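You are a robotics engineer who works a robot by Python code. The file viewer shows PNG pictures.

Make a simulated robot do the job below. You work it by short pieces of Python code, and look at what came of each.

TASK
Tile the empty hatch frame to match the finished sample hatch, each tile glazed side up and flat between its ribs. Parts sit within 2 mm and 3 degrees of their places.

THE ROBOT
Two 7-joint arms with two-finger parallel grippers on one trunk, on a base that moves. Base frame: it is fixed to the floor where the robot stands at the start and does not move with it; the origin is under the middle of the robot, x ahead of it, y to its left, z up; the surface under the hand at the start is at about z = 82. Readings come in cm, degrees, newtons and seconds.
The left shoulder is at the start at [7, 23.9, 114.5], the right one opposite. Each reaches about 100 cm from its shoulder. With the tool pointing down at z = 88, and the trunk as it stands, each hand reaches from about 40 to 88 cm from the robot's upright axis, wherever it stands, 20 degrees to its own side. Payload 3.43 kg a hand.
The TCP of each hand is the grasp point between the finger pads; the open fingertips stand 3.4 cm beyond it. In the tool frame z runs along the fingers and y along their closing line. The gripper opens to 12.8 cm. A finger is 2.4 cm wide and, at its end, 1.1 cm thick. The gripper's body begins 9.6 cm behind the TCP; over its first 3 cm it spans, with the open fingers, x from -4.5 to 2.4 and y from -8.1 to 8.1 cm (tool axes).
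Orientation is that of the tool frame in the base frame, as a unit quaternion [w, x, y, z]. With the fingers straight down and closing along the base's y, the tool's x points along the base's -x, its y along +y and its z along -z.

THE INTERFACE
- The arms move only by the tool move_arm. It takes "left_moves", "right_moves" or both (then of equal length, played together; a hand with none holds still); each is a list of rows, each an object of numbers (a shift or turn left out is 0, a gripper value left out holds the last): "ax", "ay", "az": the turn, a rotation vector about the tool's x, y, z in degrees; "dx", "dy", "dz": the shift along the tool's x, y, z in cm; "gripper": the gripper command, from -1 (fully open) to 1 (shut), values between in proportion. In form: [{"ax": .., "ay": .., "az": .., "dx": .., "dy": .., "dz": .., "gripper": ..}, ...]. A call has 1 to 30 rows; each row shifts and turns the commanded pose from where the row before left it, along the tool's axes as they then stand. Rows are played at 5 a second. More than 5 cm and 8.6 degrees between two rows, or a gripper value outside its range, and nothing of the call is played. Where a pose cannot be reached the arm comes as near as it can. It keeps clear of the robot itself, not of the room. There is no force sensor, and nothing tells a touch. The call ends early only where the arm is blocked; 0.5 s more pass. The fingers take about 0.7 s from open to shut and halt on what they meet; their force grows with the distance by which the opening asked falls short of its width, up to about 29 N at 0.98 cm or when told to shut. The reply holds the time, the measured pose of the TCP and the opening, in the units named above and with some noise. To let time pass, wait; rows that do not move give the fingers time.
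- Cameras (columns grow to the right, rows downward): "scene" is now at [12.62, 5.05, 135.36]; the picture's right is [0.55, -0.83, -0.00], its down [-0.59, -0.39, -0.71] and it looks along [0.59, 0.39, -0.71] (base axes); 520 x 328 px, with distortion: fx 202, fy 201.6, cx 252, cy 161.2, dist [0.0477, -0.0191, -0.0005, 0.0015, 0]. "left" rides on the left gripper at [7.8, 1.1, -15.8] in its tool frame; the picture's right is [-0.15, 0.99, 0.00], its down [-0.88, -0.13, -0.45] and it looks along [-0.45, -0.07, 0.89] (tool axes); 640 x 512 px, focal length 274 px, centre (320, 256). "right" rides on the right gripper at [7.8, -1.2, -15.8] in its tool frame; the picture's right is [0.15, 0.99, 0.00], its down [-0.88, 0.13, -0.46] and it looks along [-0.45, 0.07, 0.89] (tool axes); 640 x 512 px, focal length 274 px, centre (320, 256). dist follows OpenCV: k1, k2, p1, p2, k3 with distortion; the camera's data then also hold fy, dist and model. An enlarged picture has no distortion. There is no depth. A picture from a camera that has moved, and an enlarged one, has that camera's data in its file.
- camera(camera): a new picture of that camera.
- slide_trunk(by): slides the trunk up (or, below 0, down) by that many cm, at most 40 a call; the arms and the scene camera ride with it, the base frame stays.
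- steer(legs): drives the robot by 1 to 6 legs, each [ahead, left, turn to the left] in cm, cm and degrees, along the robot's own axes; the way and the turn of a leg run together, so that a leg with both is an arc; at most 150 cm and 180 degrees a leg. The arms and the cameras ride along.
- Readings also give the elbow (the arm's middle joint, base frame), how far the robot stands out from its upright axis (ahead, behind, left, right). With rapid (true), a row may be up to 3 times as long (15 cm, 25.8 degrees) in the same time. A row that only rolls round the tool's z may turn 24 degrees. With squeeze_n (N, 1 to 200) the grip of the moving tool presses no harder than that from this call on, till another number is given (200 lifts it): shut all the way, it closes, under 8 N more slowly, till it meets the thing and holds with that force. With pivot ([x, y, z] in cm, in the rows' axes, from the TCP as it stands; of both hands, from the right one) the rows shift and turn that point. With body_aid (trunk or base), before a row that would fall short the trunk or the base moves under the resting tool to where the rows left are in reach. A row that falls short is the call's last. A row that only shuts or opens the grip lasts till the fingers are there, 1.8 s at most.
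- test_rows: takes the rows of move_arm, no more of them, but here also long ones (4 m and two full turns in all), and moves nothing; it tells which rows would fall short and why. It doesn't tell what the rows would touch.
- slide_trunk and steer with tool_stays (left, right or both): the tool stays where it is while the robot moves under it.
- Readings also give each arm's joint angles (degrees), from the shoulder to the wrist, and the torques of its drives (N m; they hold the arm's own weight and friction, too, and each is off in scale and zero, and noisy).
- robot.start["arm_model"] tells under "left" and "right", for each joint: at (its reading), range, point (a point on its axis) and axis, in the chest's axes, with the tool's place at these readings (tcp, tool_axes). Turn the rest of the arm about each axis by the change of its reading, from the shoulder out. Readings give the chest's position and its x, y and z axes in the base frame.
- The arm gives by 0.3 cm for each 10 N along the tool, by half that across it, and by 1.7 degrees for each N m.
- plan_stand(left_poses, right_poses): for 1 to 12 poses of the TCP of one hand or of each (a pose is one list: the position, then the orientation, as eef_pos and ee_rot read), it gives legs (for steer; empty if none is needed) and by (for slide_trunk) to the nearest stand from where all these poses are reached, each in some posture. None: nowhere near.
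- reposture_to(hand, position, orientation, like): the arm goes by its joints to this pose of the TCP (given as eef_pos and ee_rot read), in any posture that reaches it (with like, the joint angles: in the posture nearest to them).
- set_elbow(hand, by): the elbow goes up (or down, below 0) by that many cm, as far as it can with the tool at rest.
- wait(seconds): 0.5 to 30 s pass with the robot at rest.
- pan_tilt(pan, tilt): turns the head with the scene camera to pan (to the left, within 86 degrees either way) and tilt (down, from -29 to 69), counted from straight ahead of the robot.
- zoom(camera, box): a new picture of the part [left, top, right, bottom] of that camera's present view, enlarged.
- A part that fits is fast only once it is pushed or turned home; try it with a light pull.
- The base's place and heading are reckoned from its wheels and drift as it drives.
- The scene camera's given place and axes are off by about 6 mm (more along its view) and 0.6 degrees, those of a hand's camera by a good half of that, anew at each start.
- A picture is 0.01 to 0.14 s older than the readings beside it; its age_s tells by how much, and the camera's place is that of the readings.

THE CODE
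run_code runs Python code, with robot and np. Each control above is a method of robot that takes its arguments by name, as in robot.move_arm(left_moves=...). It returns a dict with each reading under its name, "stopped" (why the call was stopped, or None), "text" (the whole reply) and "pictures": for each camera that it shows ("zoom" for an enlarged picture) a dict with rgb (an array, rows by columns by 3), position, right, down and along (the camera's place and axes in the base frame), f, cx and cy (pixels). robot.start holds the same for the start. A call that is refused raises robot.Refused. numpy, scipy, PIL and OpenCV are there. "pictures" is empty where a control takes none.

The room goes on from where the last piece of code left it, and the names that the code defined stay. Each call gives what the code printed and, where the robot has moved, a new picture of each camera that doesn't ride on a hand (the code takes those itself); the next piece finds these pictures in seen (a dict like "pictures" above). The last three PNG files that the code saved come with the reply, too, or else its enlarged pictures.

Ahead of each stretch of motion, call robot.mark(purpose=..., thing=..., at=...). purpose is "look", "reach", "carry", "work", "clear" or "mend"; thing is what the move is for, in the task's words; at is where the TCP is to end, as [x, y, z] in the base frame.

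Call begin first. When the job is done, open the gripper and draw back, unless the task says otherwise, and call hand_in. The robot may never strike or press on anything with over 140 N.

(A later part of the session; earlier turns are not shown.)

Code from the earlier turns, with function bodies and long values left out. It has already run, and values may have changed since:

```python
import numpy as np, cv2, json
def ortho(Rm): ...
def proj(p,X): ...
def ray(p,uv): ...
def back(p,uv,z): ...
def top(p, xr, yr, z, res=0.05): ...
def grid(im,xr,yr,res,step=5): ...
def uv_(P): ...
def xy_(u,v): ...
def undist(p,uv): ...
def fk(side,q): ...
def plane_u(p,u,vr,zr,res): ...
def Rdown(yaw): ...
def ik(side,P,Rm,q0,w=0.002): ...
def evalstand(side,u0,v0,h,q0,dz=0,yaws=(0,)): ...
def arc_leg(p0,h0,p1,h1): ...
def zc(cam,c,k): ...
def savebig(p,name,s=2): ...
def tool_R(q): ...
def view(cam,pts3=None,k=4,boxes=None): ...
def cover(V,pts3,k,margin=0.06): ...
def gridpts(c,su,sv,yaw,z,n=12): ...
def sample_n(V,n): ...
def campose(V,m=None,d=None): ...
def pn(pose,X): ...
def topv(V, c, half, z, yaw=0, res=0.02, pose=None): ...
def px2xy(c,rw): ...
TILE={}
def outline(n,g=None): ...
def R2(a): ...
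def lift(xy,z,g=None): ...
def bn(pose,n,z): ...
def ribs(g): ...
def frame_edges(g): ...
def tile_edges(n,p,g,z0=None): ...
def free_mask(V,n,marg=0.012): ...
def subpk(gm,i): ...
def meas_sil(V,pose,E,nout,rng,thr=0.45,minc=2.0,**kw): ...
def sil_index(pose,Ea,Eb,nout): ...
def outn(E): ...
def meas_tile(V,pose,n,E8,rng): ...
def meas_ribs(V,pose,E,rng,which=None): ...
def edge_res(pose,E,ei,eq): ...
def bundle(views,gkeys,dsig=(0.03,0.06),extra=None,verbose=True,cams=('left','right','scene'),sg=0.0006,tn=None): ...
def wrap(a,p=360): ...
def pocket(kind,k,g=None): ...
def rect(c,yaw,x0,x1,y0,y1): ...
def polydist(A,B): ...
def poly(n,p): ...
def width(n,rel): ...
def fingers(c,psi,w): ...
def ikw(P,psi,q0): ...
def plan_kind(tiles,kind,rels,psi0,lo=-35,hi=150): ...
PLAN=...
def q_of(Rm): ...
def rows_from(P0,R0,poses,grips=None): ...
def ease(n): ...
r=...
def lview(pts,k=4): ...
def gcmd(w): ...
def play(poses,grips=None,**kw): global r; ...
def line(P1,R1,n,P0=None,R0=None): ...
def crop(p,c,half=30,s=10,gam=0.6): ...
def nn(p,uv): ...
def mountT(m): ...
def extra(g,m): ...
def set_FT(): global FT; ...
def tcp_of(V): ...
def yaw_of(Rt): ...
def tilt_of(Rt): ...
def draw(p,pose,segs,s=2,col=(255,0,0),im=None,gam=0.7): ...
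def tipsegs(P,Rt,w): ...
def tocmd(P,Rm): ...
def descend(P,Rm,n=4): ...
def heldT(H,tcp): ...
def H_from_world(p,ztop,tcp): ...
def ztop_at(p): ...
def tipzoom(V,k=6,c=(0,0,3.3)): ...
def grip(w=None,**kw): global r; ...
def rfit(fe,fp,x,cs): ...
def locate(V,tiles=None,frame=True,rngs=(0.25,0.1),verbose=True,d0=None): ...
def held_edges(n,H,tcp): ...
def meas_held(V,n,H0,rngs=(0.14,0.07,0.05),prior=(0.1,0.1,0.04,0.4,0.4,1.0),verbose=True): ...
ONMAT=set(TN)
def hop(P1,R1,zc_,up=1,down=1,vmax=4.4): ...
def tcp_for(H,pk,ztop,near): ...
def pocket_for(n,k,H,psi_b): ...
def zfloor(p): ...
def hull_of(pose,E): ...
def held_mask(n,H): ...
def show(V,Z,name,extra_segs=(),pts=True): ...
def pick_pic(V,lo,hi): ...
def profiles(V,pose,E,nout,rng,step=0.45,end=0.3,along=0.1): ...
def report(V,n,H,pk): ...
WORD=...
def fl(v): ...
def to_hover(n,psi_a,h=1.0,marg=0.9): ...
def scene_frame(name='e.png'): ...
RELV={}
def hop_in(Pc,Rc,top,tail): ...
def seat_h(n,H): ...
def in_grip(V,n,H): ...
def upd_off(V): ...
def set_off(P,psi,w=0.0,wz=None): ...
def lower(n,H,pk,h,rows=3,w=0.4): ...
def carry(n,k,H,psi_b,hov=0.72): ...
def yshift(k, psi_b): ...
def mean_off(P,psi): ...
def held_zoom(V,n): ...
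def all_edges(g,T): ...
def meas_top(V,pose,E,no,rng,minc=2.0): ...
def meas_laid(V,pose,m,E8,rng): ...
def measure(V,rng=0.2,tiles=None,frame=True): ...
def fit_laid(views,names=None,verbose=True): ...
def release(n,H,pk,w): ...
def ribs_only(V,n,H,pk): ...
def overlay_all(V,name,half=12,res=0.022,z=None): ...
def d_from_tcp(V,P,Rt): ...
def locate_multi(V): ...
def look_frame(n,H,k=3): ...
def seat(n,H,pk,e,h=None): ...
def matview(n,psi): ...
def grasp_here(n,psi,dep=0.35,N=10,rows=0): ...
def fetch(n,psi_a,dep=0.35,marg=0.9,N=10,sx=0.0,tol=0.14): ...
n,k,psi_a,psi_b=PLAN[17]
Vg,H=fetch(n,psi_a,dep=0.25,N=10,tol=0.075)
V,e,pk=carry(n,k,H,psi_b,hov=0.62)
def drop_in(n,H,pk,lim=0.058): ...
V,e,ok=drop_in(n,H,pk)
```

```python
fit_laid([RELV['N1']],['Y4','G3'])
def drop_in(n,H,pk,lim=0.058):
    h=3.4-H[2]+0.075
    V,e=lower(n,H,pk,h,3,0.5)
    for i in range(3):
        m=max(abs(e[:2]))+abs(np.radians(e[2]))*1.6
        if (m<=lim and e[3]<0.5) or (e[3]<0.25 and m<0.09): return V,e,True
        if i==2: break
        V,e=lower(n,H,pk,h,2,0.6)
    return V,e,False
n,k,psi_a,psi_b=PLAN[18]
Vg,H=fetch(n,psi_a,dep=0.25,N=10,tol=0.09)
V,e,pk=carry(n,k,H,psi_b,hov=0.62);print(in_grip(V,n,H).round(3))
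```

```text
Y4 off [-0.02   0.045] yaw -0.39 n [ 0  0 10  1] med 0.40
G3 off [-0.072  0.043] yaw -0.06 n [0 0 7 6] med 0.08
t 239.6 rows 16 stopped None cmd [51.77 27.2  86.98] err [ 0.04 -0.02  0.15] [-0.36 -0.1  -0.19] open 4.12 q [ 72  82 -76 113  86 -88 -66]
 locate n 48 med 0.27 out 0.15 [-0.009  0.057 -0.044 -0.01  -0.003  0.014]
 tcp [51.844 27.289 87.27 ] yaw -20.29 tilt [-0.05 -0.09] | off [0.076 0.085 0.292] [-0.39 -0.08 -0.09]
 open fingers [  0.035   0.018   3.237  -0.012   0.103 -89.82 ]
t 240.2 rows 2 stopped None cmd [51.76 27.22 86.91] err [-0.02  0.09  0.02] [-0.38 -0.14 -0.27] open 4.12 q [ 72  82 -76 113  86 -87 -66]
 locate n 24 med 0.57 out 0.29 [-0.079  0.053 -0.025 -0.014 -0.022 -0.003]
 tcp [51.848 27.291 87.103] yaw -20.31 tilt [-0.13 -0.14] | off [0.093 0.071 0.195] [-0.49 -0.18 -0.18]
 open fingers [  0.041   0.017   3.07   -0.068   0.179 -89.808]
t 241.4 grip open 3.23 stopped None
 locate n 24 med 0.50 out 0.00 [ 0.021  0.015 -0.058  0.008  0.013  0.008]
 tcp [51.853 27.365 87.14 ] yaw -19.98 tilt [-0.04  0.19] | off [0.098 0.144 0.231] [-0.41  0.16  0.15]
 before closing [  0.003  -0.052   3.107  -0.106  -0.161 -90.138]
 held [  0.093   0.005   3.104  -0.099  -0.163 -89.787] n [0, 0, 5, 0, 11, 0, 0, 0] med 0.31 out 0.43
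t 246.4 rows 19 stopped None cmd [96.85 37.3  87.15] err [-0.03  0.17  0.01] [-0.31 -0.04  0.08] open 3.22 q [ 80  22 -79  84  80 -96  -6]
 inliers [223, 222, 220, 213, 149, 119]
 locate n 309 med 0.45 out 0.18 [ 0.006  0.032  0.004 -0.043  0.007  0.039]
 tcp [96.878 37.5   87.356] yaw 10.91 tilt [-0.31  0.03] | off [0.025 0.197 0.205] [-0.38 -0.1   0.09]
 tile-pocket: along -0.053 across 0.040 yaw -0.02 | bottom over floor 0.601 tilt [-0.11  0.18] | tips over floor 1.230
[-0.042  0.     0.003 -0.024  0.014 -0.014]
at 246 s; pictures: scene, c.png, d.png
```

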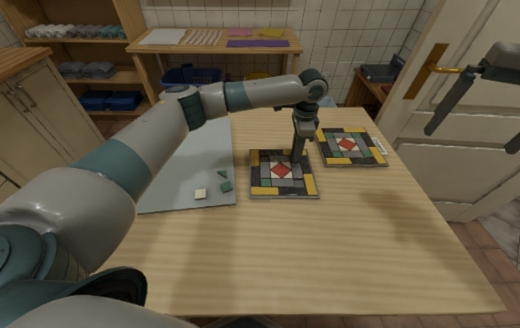

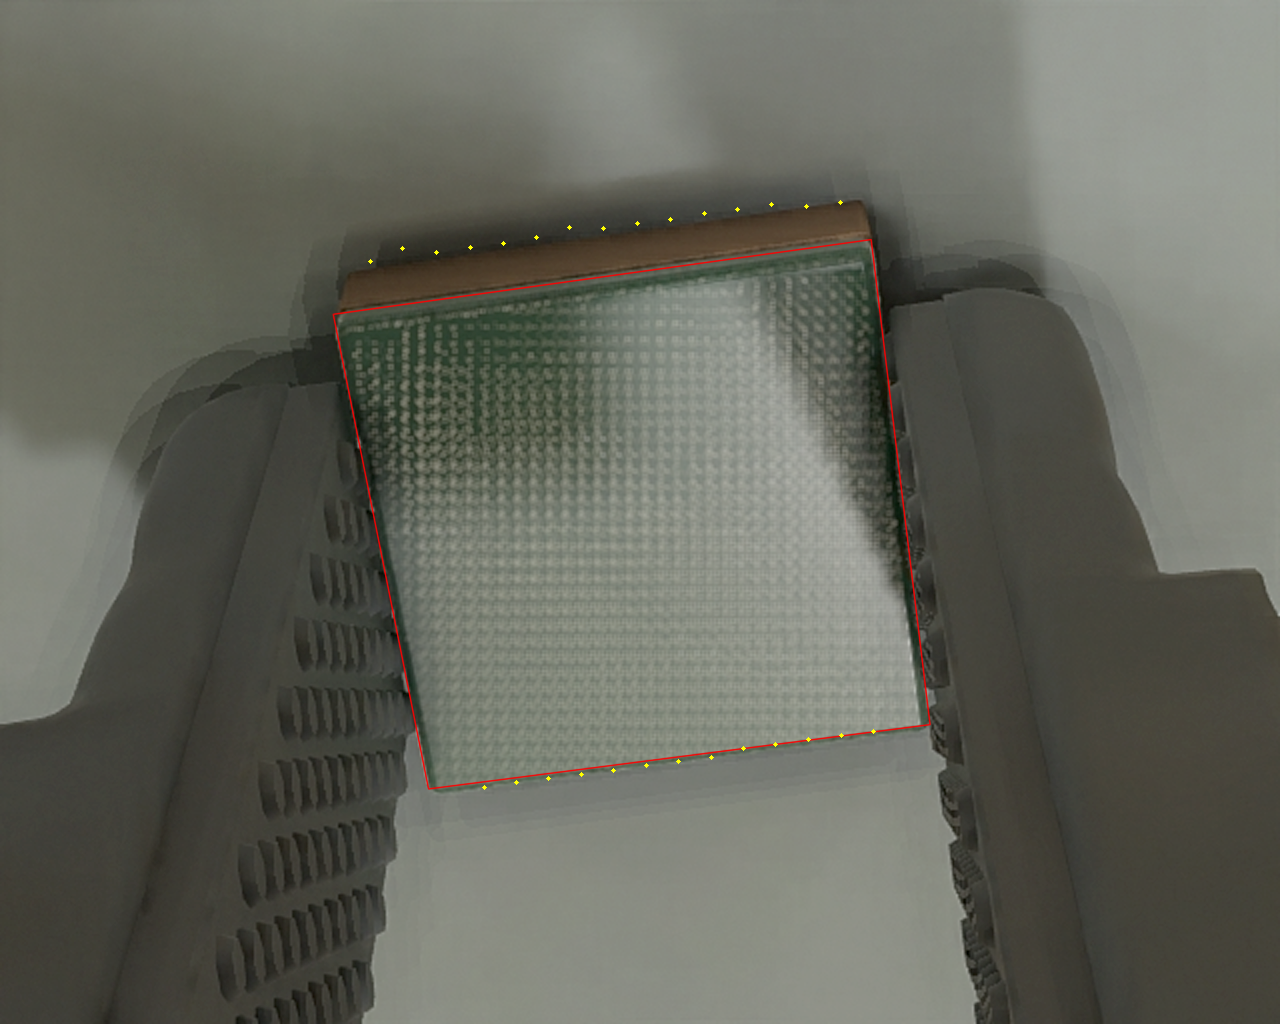

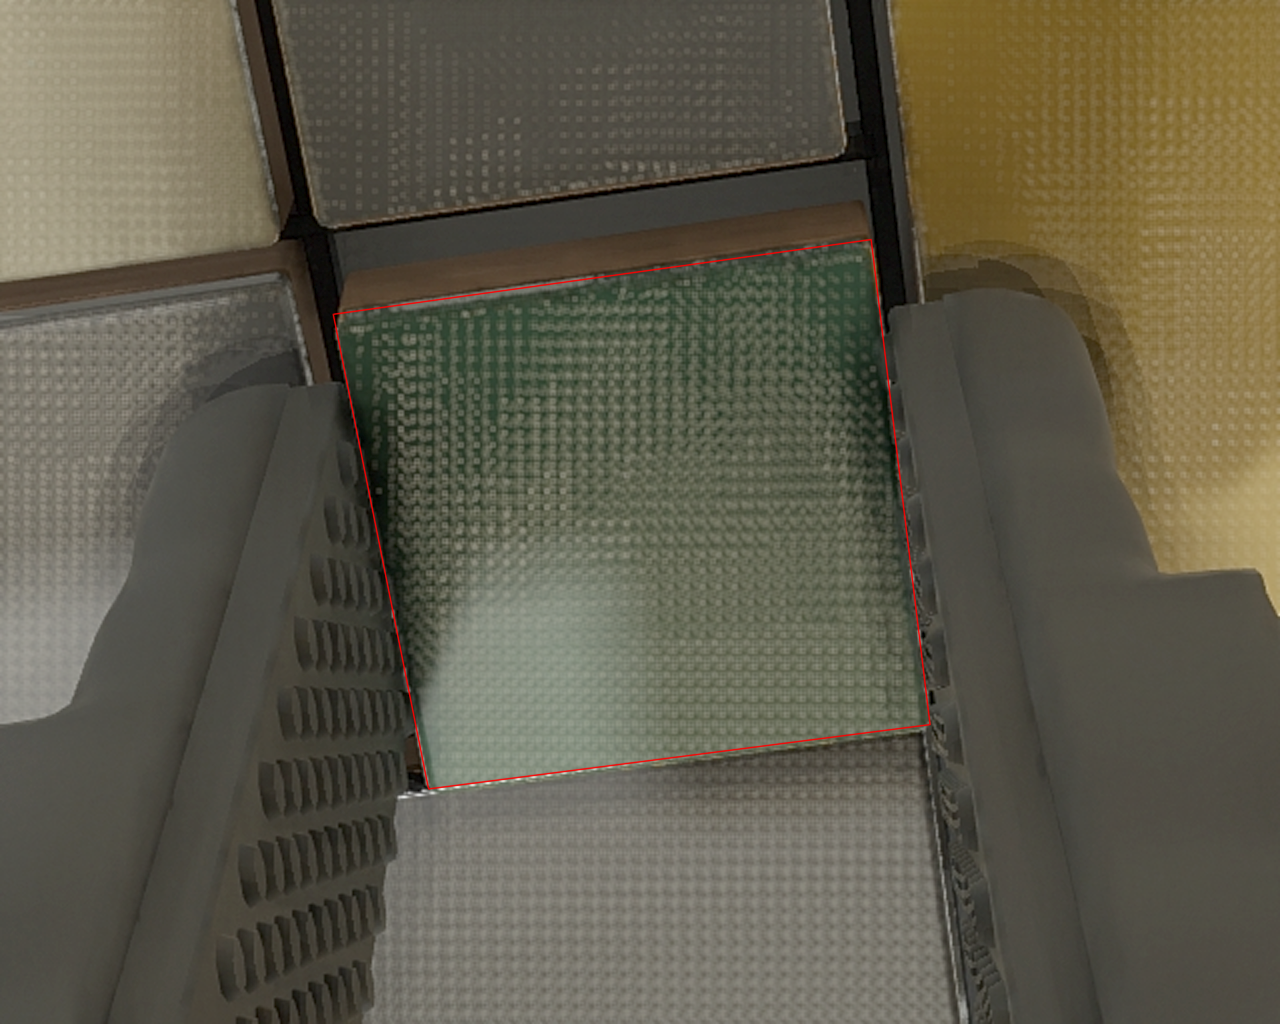

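```python
H=H+[-0.038,0,0,0,0,-0.1];print(in_grip(V,n,H).round(3));report(V,n,H,pk)
V,e,ok=drop_in(n,H,pk)
if ok: release(n,H,pk,3.8)
```

```text
[-0.007  0.     0.007 -0.01   0.016  0.053]
 tile-pocket: along -0.053 across 0.078 yaw -0.12 | bottom over floor 0.601 tilt [-0.11  0.18] | tips over floor 1.230
 step [-0.051 -0.053 -0.234] [0.09 0.05 0.11]
t 247.1 rows 3 stopped None cmd [96.8  37.25 86.92] err [0.02 0.24 0.06] [-0.4  -0.09 -0.03] open 3.22 q [ 80  23 -79  84  80 -96  -6]
 inliers [210, 204, 183, 127, 110, 38]
 locate n 306 med 0.45 out 0.19 [ 0.042 -0.046 -0.159 -0.009 -0.019  0.038]
 tcp [96.761 37.43  87.135] yaw 10.92 tilt [-0.28  0.04] | off [-0.041  0.181  0.218] [-0.44 -0.15 -0.02]
 tile-pocket: along -0.010 across -0.050 yaw -0.11 | bottom over floor 0.380 tilt [-0.1   0.15] | tips over floor 1.009
t 247.6 grip open 3.84 stopped None
 inliers [214, 209, 208, 145, 117, 41]
 locate n 301 med 0.43 out 0.18 [ 0.046 -0.048 -0.15  -0.012 -0.02   0.036]
 tcp [96.761 37.41  87.119] yaw 10.92 tilt [-0.33  0.08] | off [-0.041  0.16   0.203] [-0.49 -0.11 -0.02]
N4 off [-0.07  -0.023] yaw -0.03 n [0 6 6 0] med 0.12
at 248 s; pictures: scene, d.png, b.png
```

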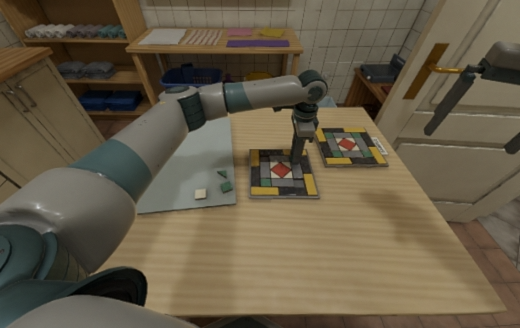

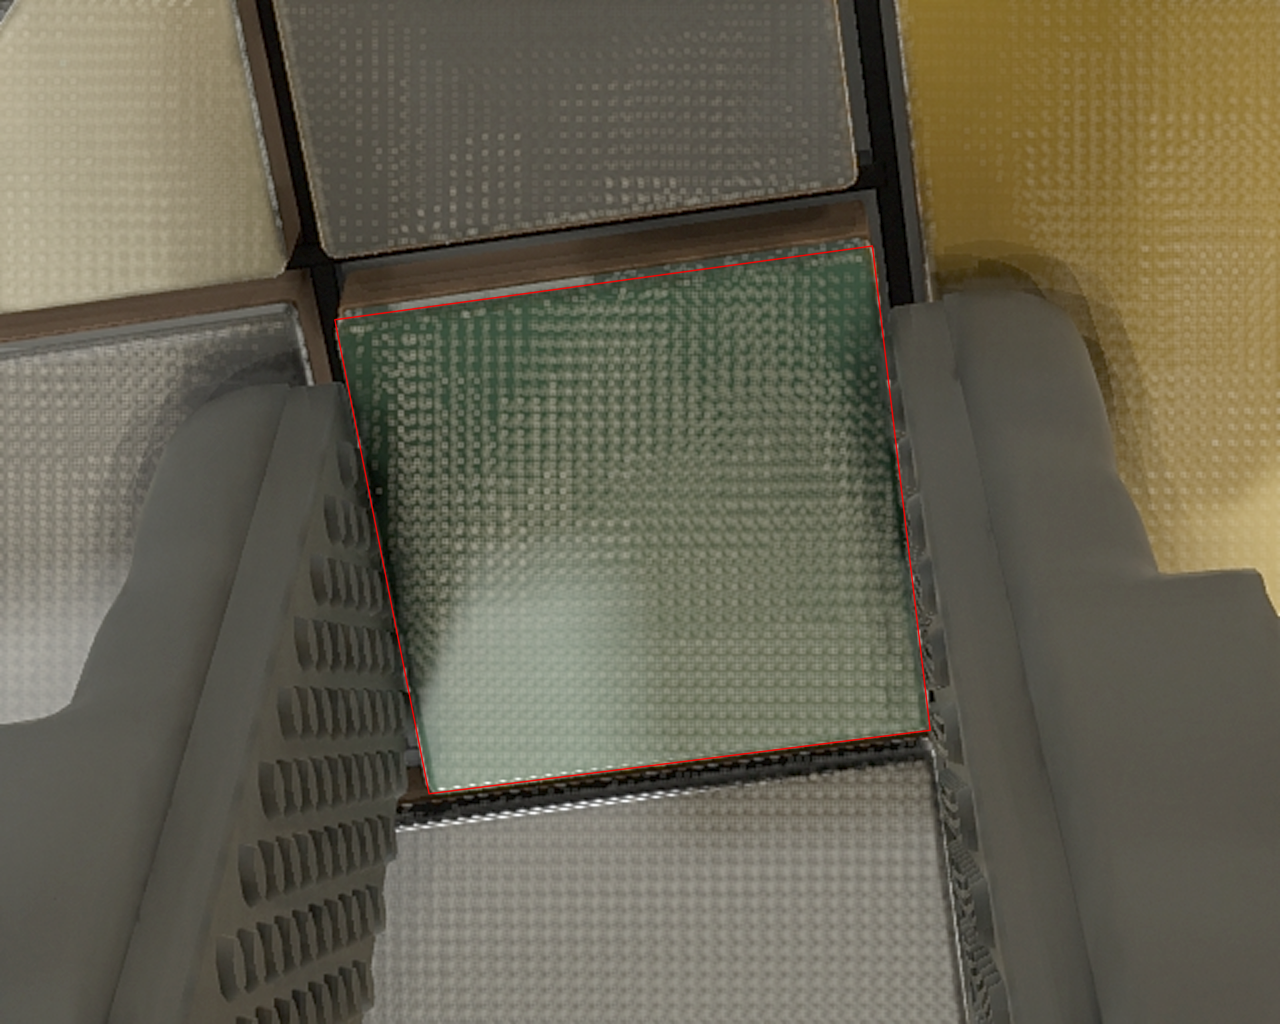

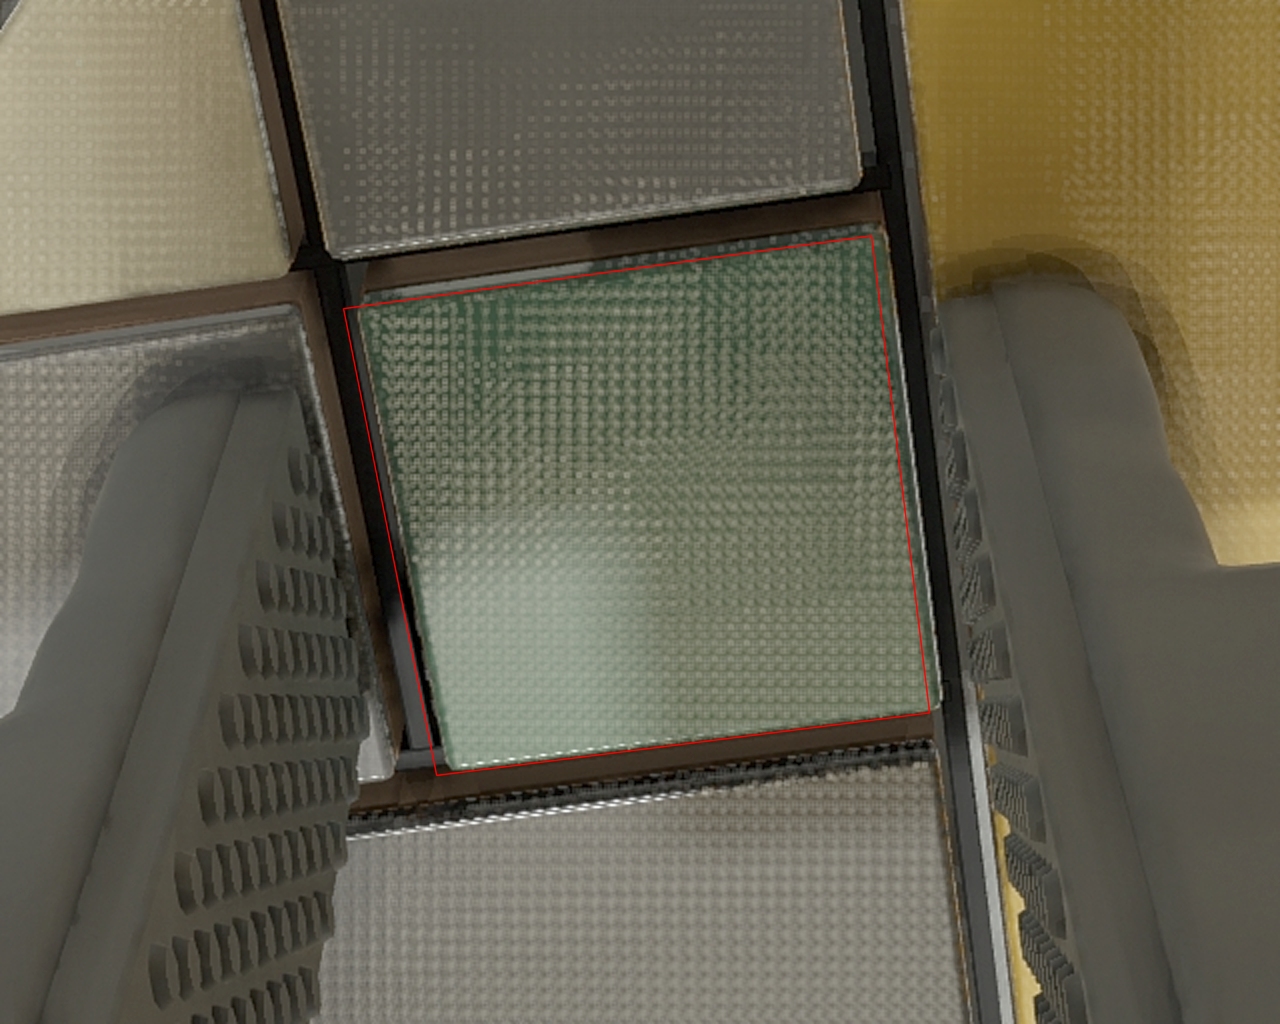

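```python
n,k,psi_a,psi_b=PLAN[19]
Vg,H=fetch(n,psi_a,dep=0.25,N=10,tol=0.09)
scene_frame()
V,e,pk=carry(n,k,H,psi_b,hov=0.62);print(in_grip(V,n,H).round(3))
```

```text
t 251.7 rows 14 stopped None cmd [76.02 19.99 86.95] err [0.12 0.34 0.09] [-0.51 -0.12  0.21] open 4.10 q [ 73  56 -76 131  83 -96  32]
 locate n 62 med 0.24 out 0.13 [-0.046 -0.012 -0.044 -0.013 -0.002  0.011]
 tcp [76.053 20.273 87.21 ] yaw 35.39 tilt [-0.19 -0.06] | off [0.03  0.285 0.258] [-0.48 -0.12  0.33]
 open fingers [  0.08   -0.077   3.178  -0.189  -0.059 -90.293]
t 252.7 grip open 3.23 stopped None
 locate n 40 med 0.32 out 0.20 [ 0.024 -0.007 -0.005 -0.012  0.034 -0.022]
 tcp [76.087 20.232 87.215] yaw 35.36 tilt [0.1  0.11] | off [0.063 0.244 0.264] [-0.18  0.05  0.29]
 before closing [  0.086  -0.043   3.183   0.146  -0.027 -90.257]
 held [  0.127   0.005   3.183   0.154  -0.025 -89.84 ] n [0, 1, 13, 1, 6, 0, 0, 0] med 0.23 out 0.30
t 255.4 rows 12 stopped None cmd [86.12 35.13 87.24] err [0.01 0.1  0.1 ] [-0.17  0.18  0.03] open 3.22 q [ 79  37 -78  99  81 -96  -6]
 inliers [145, 144, 140, 89, 88, 79]
 locate n 193 med 0.38 out 0.17 [-0.055 -0.05  -0.063  0.023 -0.037  0.051]
 tcp [86.127 35.289 87.472] yaw 10.87 tilt [0.31 0.32] | off [0.006 0.157 0.229] [-0.18  0.24  0.  ]
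 tile-pocket: along -0.005 across -0.011 yaw -0.12 | bottom over floor 0.639 tilt [ 0.27 -0.16] | tips over floor 1.348
[-0.004  0.001 -0.008 -0.016 -0.011 -0.029]
at 255 s; pictures: scene, c.png, e.png, d.png
```

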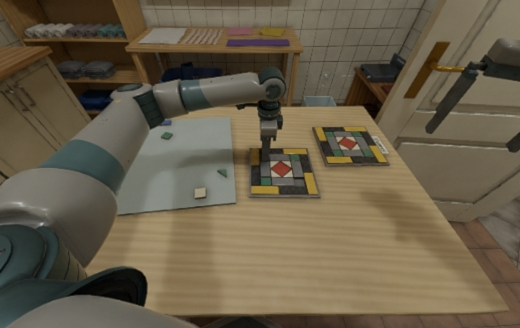

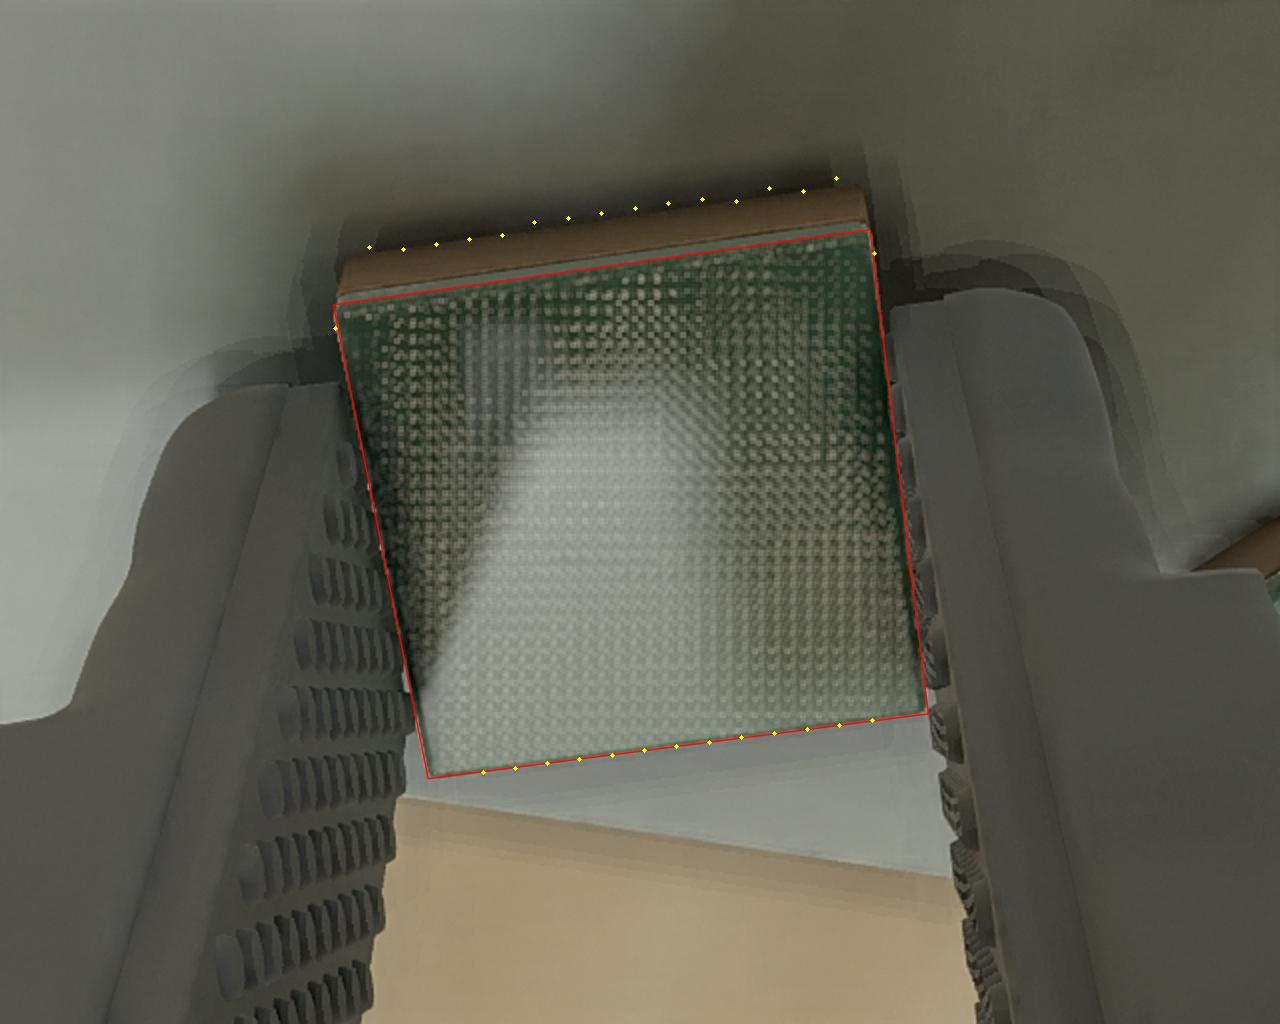

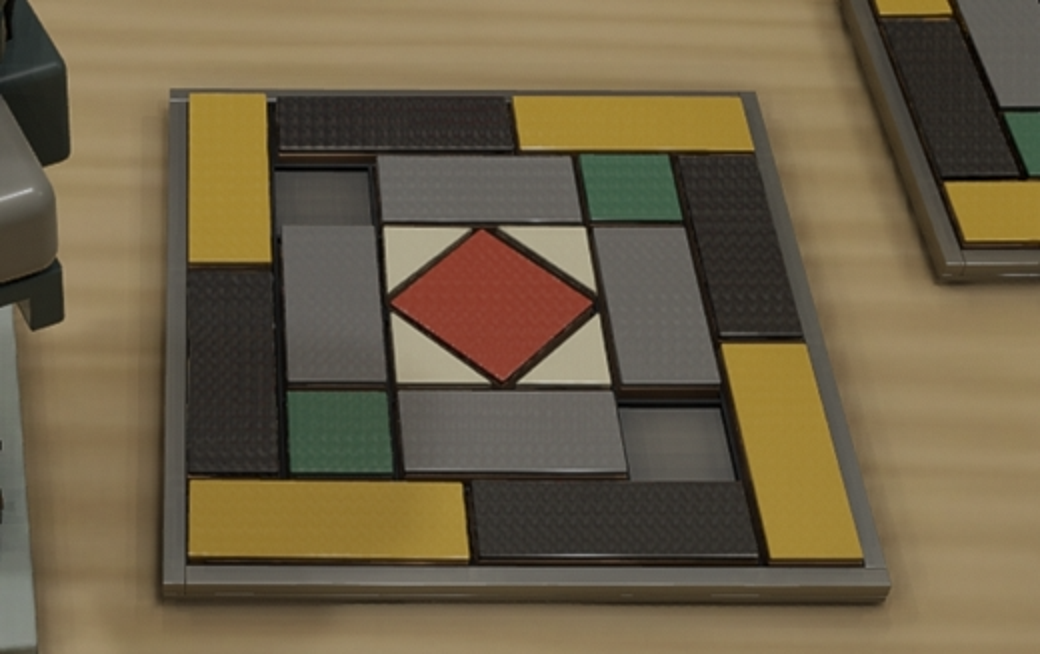

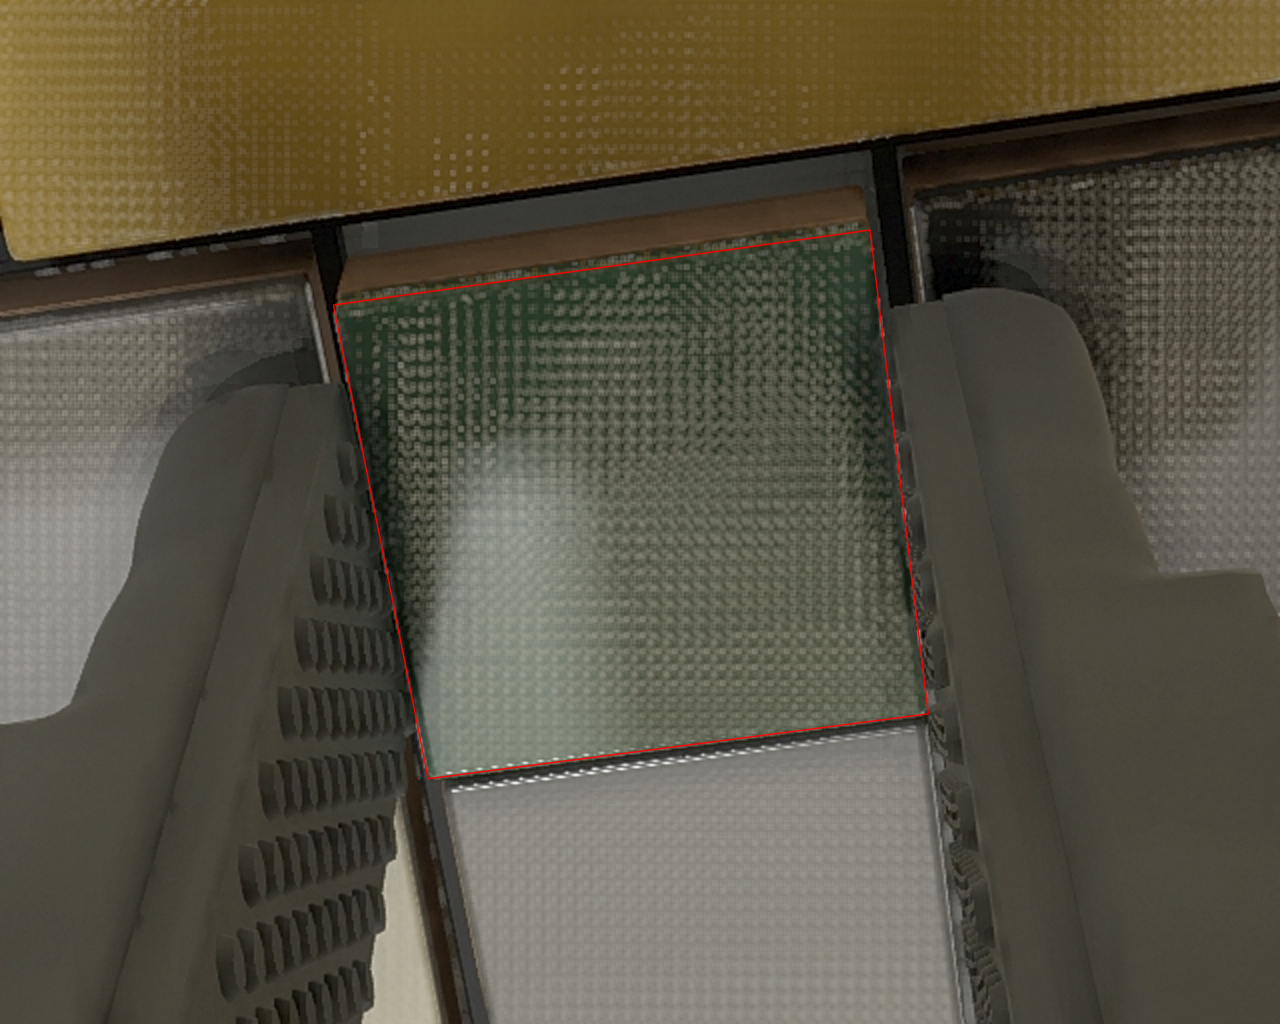

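```python
V,e,ok=drop_in(n,H,pk)
if ok: release(n,H,pk,3.8)
```

```text
step [-0.005  0.007 -0.34 ] [-0.07 -0.11  0.05]
t 256.3 rows 3 stopped None cmd [86.12 35.14 86.9 ] err [0.09 0.13 0.17] [-0.09  0.3  -0.02] open 3.22 q [ 79  37 -78  98  81 -96  -6]
 inliers [131, 130, 129, 127, 55, 26]
 locate n 176 med 0.43 out 0.19 [-0.097  0.004 -0.072 -0.019 -0.026  0.059]
 tcp [86.195 35.276 87.15 ] yaw 10.88 tilt [0.28 0.35] | off [0.079 0.137 0.247] [-0.13  0.39 -0.03]
 tile-pocket: along 0.023 across 0.051 yaw -0.10 | bottom over floor 0.318 tilt [ 0.3  -0.14] | tips over floor 1.026
t 257.3 grip open 3.82 stopped None
 inliers [130, 125, 106, 81, 63, 44]
 locate n 176 med 0.37 out 0.16 [ 0.05  -0.    -0.161 -0.019  0.004  0.026]
 tcp [86.11  35.32  87.126] yaw 10.85 tilt [0.19 0.37] | off [-0.006  0.181  0.223] [-0.22  0.4  -0.07]
N2 off [0.004 0.024] yaw 0.08 n [0 6 6 0] med 0.85
at 257 s; pictures: scene, d.png, b.png
```

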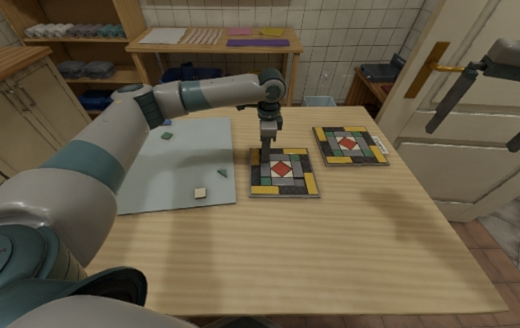

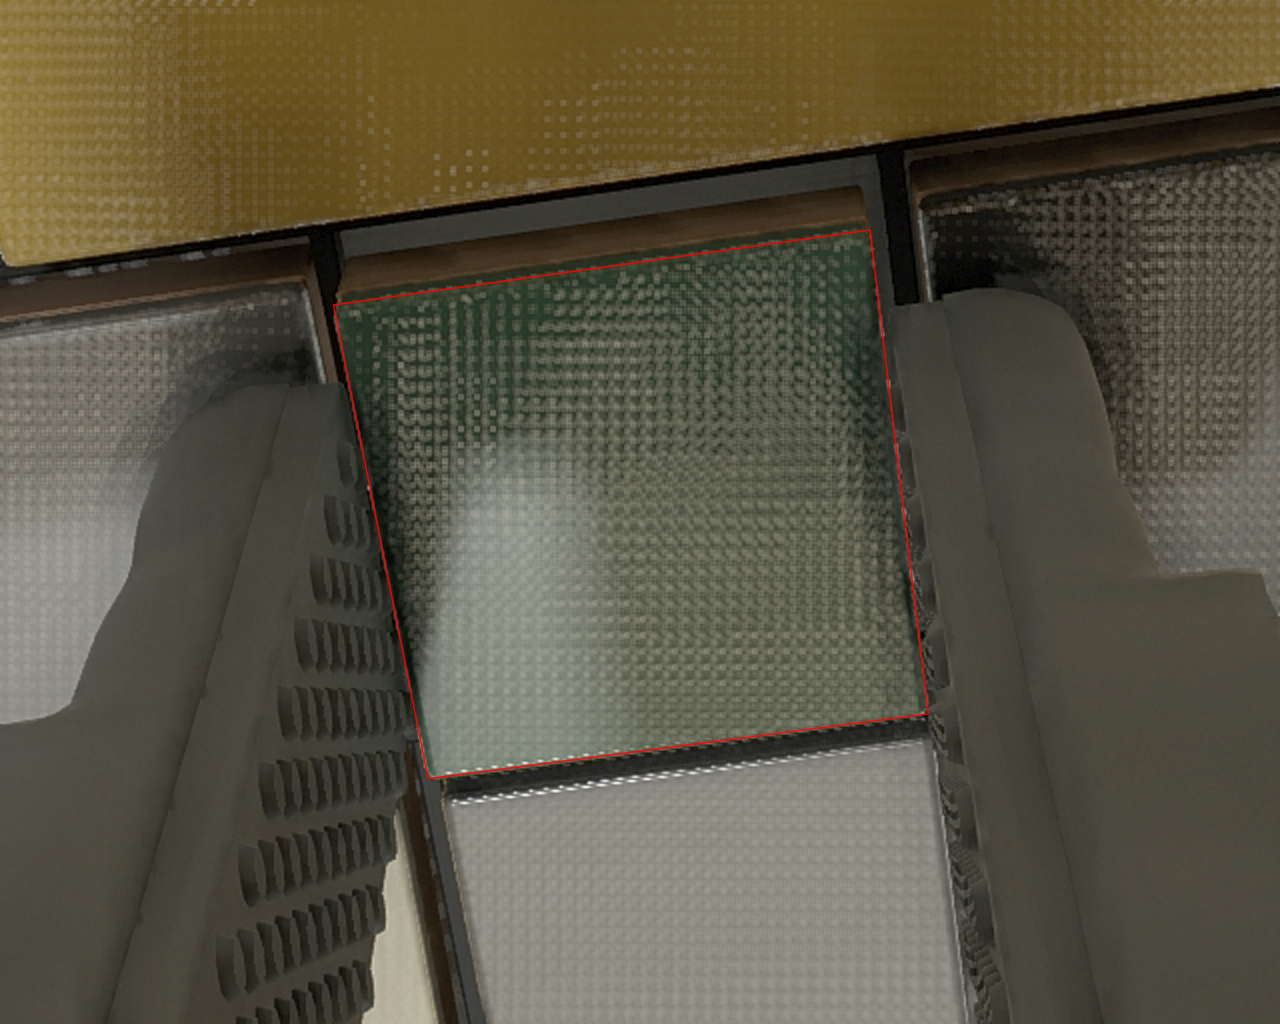

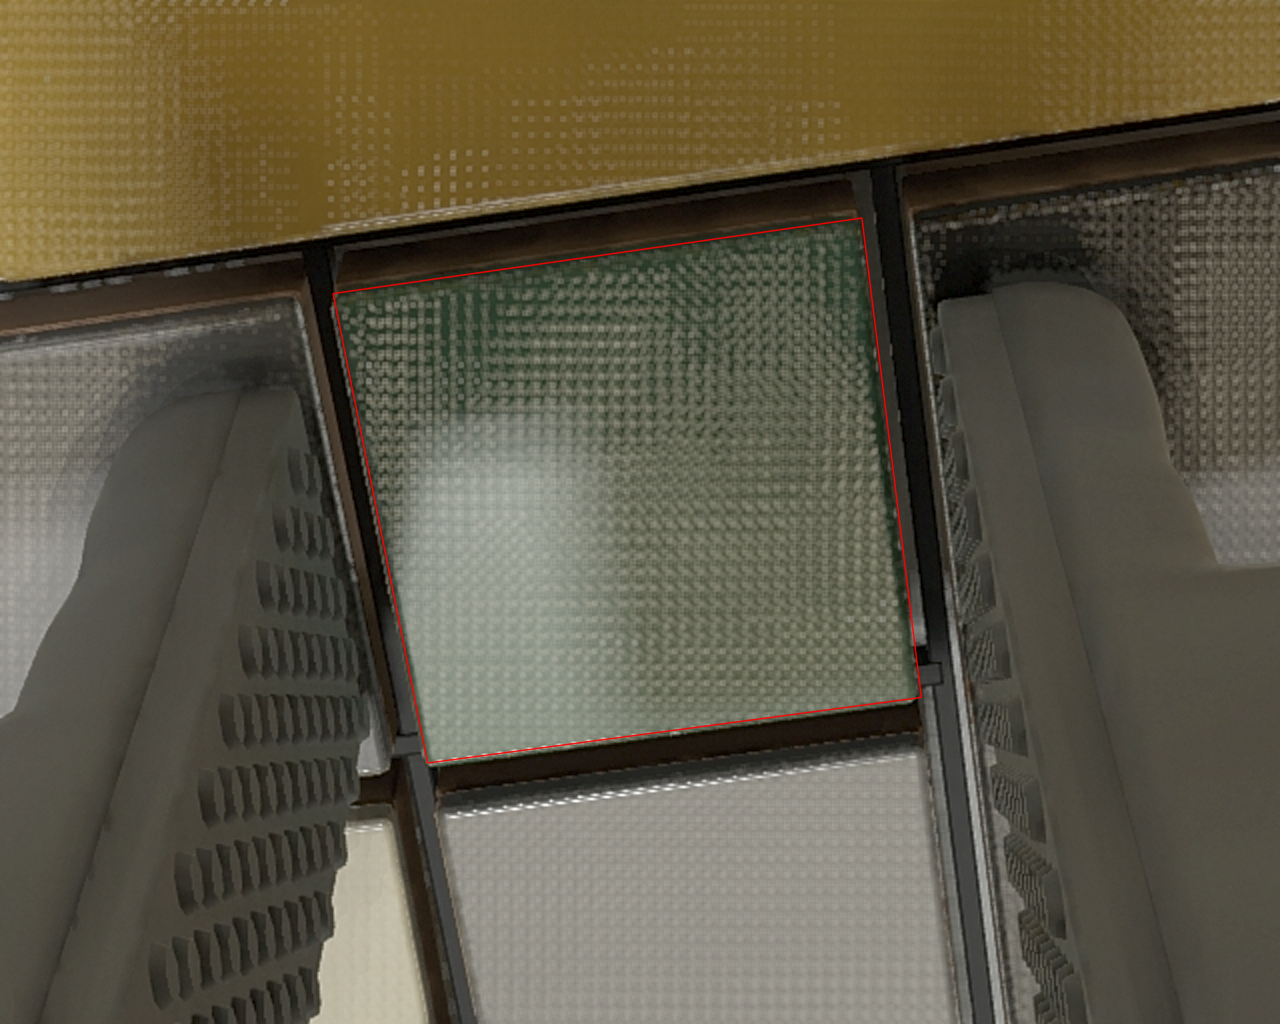

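```python
n,k,psi_a,psi_b=PLAN[20]
Vg,H=fetch(n,psi_a,dep=0.26,N=10,tol=0.09)
V,e,pk=carry(n,k,H,psi_b,hov=0.62);print(in_grip(V,n,H).round(3))
```

```text
t 261.8 rows 17 stopped None cmd [45.58 39.58 86.97] err [-0.12  0.08  0.13] [-0.39  0.19  0.08] open 4.12 q [ 76  71 -76  83  85 -90 -73]
 locate n 71 med 0.17 out 0.18 [-0.059  0.041 -0.024 -0.015 -0.029  0.004]
 tcp [45.568 39.659 87.23 ] yaw -7.39 tilt [0.03 0.07] | off [-0.008  0.082  0.262] [-0.36  0.14  0.04]
 open fingers [ -0.092   0.017   3.194   0.024  -0.074 179.997]
t 262.5 rows 2 stopped None cmd [45.63 39.58 86.93] err [-0.09  0.17  0.09] [-0.37  0.22  0.09] open 4.12 q [ 76  71 -76  83  85 -90 -73]
 locate n 70 med 0.18 out 0.11 [ 0.047  0.065 -0.012 -0.021 -0.009  0.038]
 tcp [45.656 39.686 87.225] yaw -7.40 tilt [-0.03  0.05] | off [0.027 0.104 0.3  ] [-0.4   0.15  0.03]
 open fingers [  -0.006   -0.018    3.189   -0.033   -0.049 -179.993]
t 263.9 grip open 3.21 stopped None
 locate n 48 med 0.09 out 0.10 [-0.016 -0.031  0.047  0.012 -0.031  0.027]
 tcp [45.684 39.687 87.242] yaw -7.33 tilt [0.15 0.05] | off [0.055 0.105 0.317] [-0.23  0.16  0.09]
 before closing [  0.02   -0.033   3.206   0.138  -0.072 179.944]
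 held [  0.015   0.005   3.224   0.138  -0.061 179.925] n [0, 0, 0, 7, 0, 15, 0, 0] med 0.25 out 0.21
t 269.1 rows 21 stopped None cmd [98.89 26.48 87.24] err [0.08 0.24 0.02] [-0.23 -0.18 -0.02] open 3.21 q [ 78  23 -80 103  80 -98  13]
 inliers [233, 224, 197, 140, 83, 48]
 locate n 314 med 0.40 out 0.18 [-0.086 -0.072 -0.073  0.061 -0.029  0.001]
 tcp [98.885 26.697 87.449] yaw 11.04 tilt [ 0.07 -0.19] | off [-0.003  0.221  0.21 ] [-0.29 -0.15 -0.12]
 tile-pocket: along -0.019 across -0.058 yaw -0.18 | bottom over floor 0.576 tilt [-0.28  0.05] | tips over floor 1.326
[-0.001  0.    -0.027 -0.004 -0.06  -0.023]
at 269 s; pictures: scene, c.png, d.png
```

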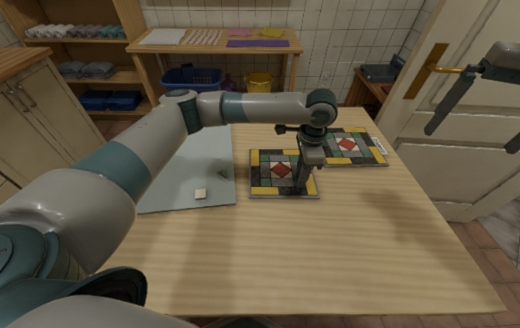

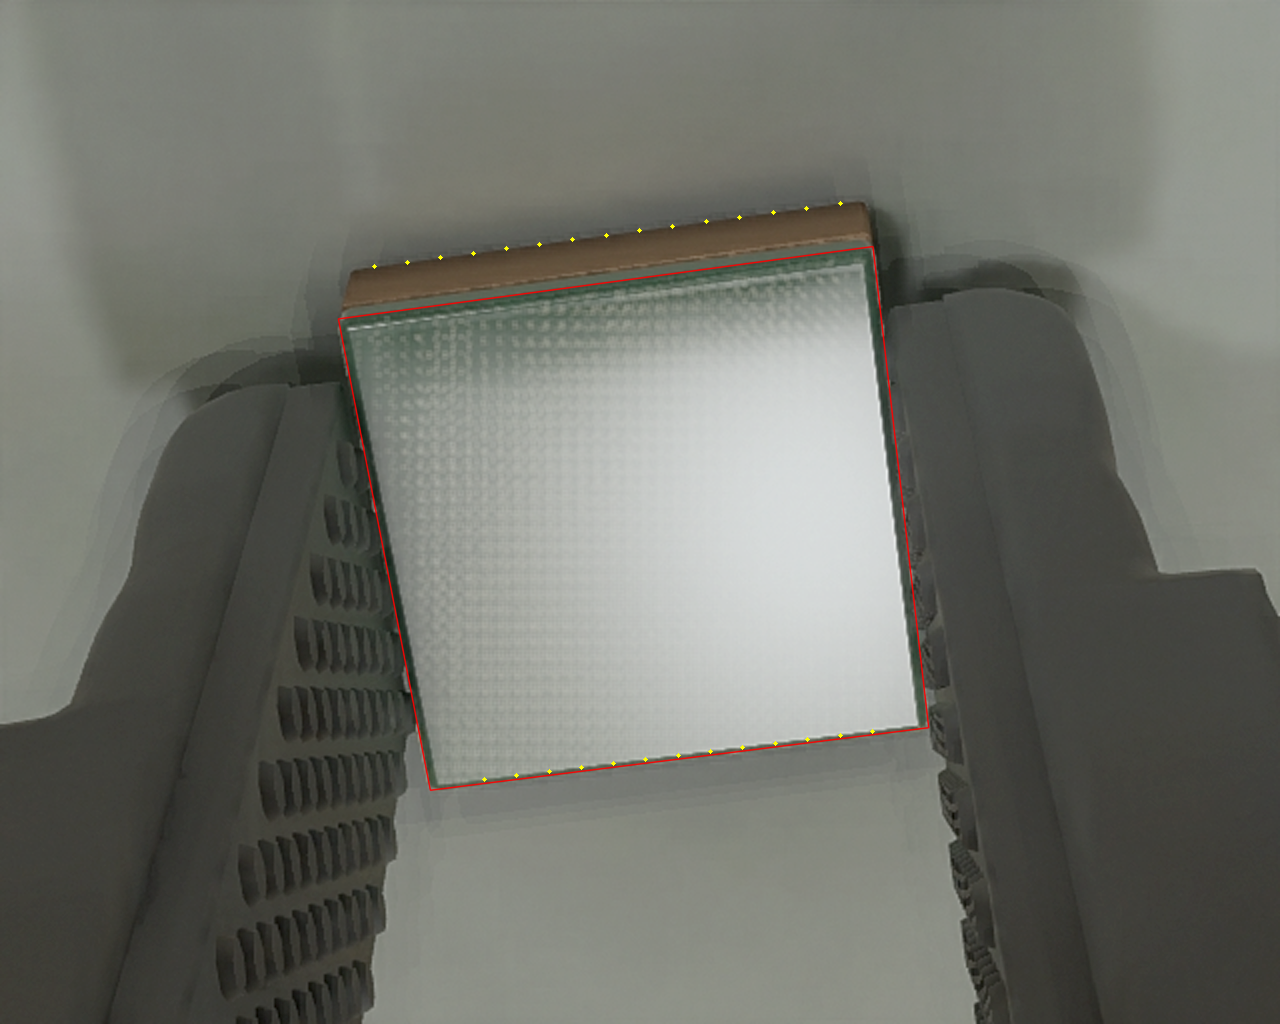

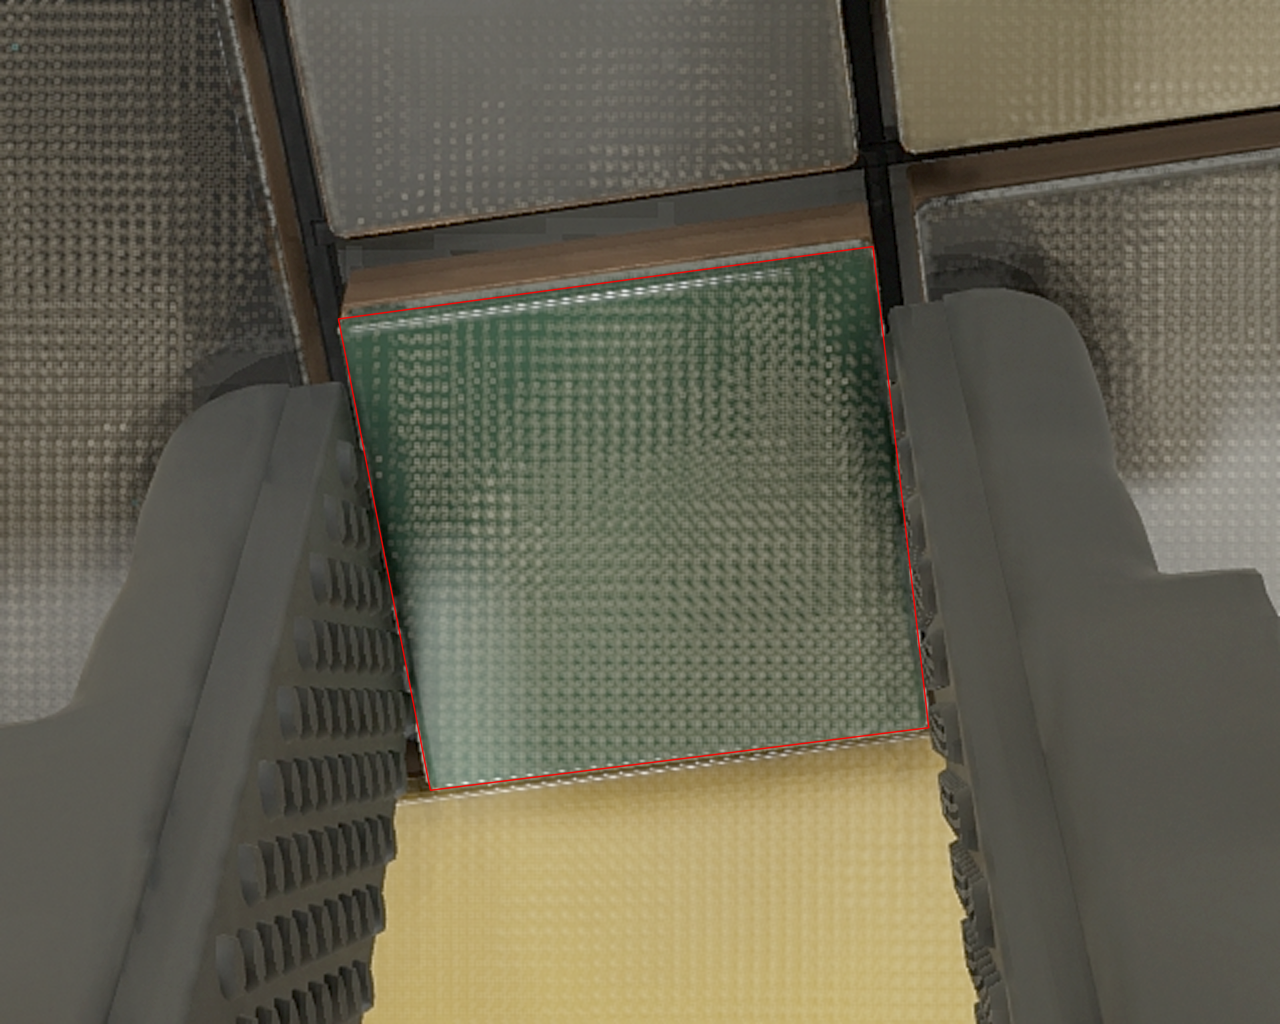

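```python
V,e,ok=drop_in(n,H,pk)
if ok: release(n,H,pk,3.8)
```

```text
step [ 0.008 -0.04  -0.337] [0.02 0.13 0.08]
t 270.1 rows 3 stopped None cmd [98.9  26.44 86.9 ] err [0.05 0.24 0.04] [-0.42  0.25  0.47] open 3.21 q [ 78  23 -80 103  80 -98  13]
 inliers [228, 202, 183, 145, 82, 80]
 locate n 315 med 0.39 out 0.18 [-0.019 -0.026 -0.151  0.075  0.02   0.076]
 tcp [98.92  26.743 87.089] yaw 11.58 tilt [-0.05  0.4 ] | off [0.025 0.307 0.187] [-0.43  0.31  0.34]
 tile-pocket: along -0.019 across -0.096 yaw 0.36 | bottom over floor 0.216 tilt [0.31 0.17] | tips over floor 0.966
 step [-0.018 -0.068  0.019] [ 0.07 -0.17 -0.19]
t 270.8 rows 2 stopped None cmd [98.88 26.37 86.92] err [0.04 0.3  0.09] [-0.45 -0.04  0.09] open 3.21 q [ 78  23 -80 103  80 -98  13]
 inliers [226, 221, 183, 137, 117, 29]
 locate n 313 med 0.39 out 0.14 [ 0.061 -0.037 -0.104  0.009  0.049  0.01 ]
 tcp [98.877 26.66  87.109] yaw 11.08 tilt [ 0.04 -0.02] | off [-0.     0.292  0.188] [-0.42  0.06  0.03]
 tile-pocket: along 0.008 across -0.024 yaw -0.14 | bottom over floor 0.236 tilt [-0.11  0.08] | tips over floor 0.986
t 271.4 grip open 3.83 stopped None
 inliers [228, 219, 142, 124, 51, 48]
 locate n 334 med 0.45 out 0.25 [ 0.012 -0.015 -0.179  0.148  0.036  0.02 ]
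 tcp [98.88  26.573 87.117] yaw 11.05 tilt [0.5  0.07] | off [0.003 0.205 0.196] [ 0.04  0.15 -0.  ]
N3 off [ 0.015 -0.034] yaw 0.11 n [1 0 6 6] med 0.53
at 271 s; pictures: scene, d.png, b.png
```

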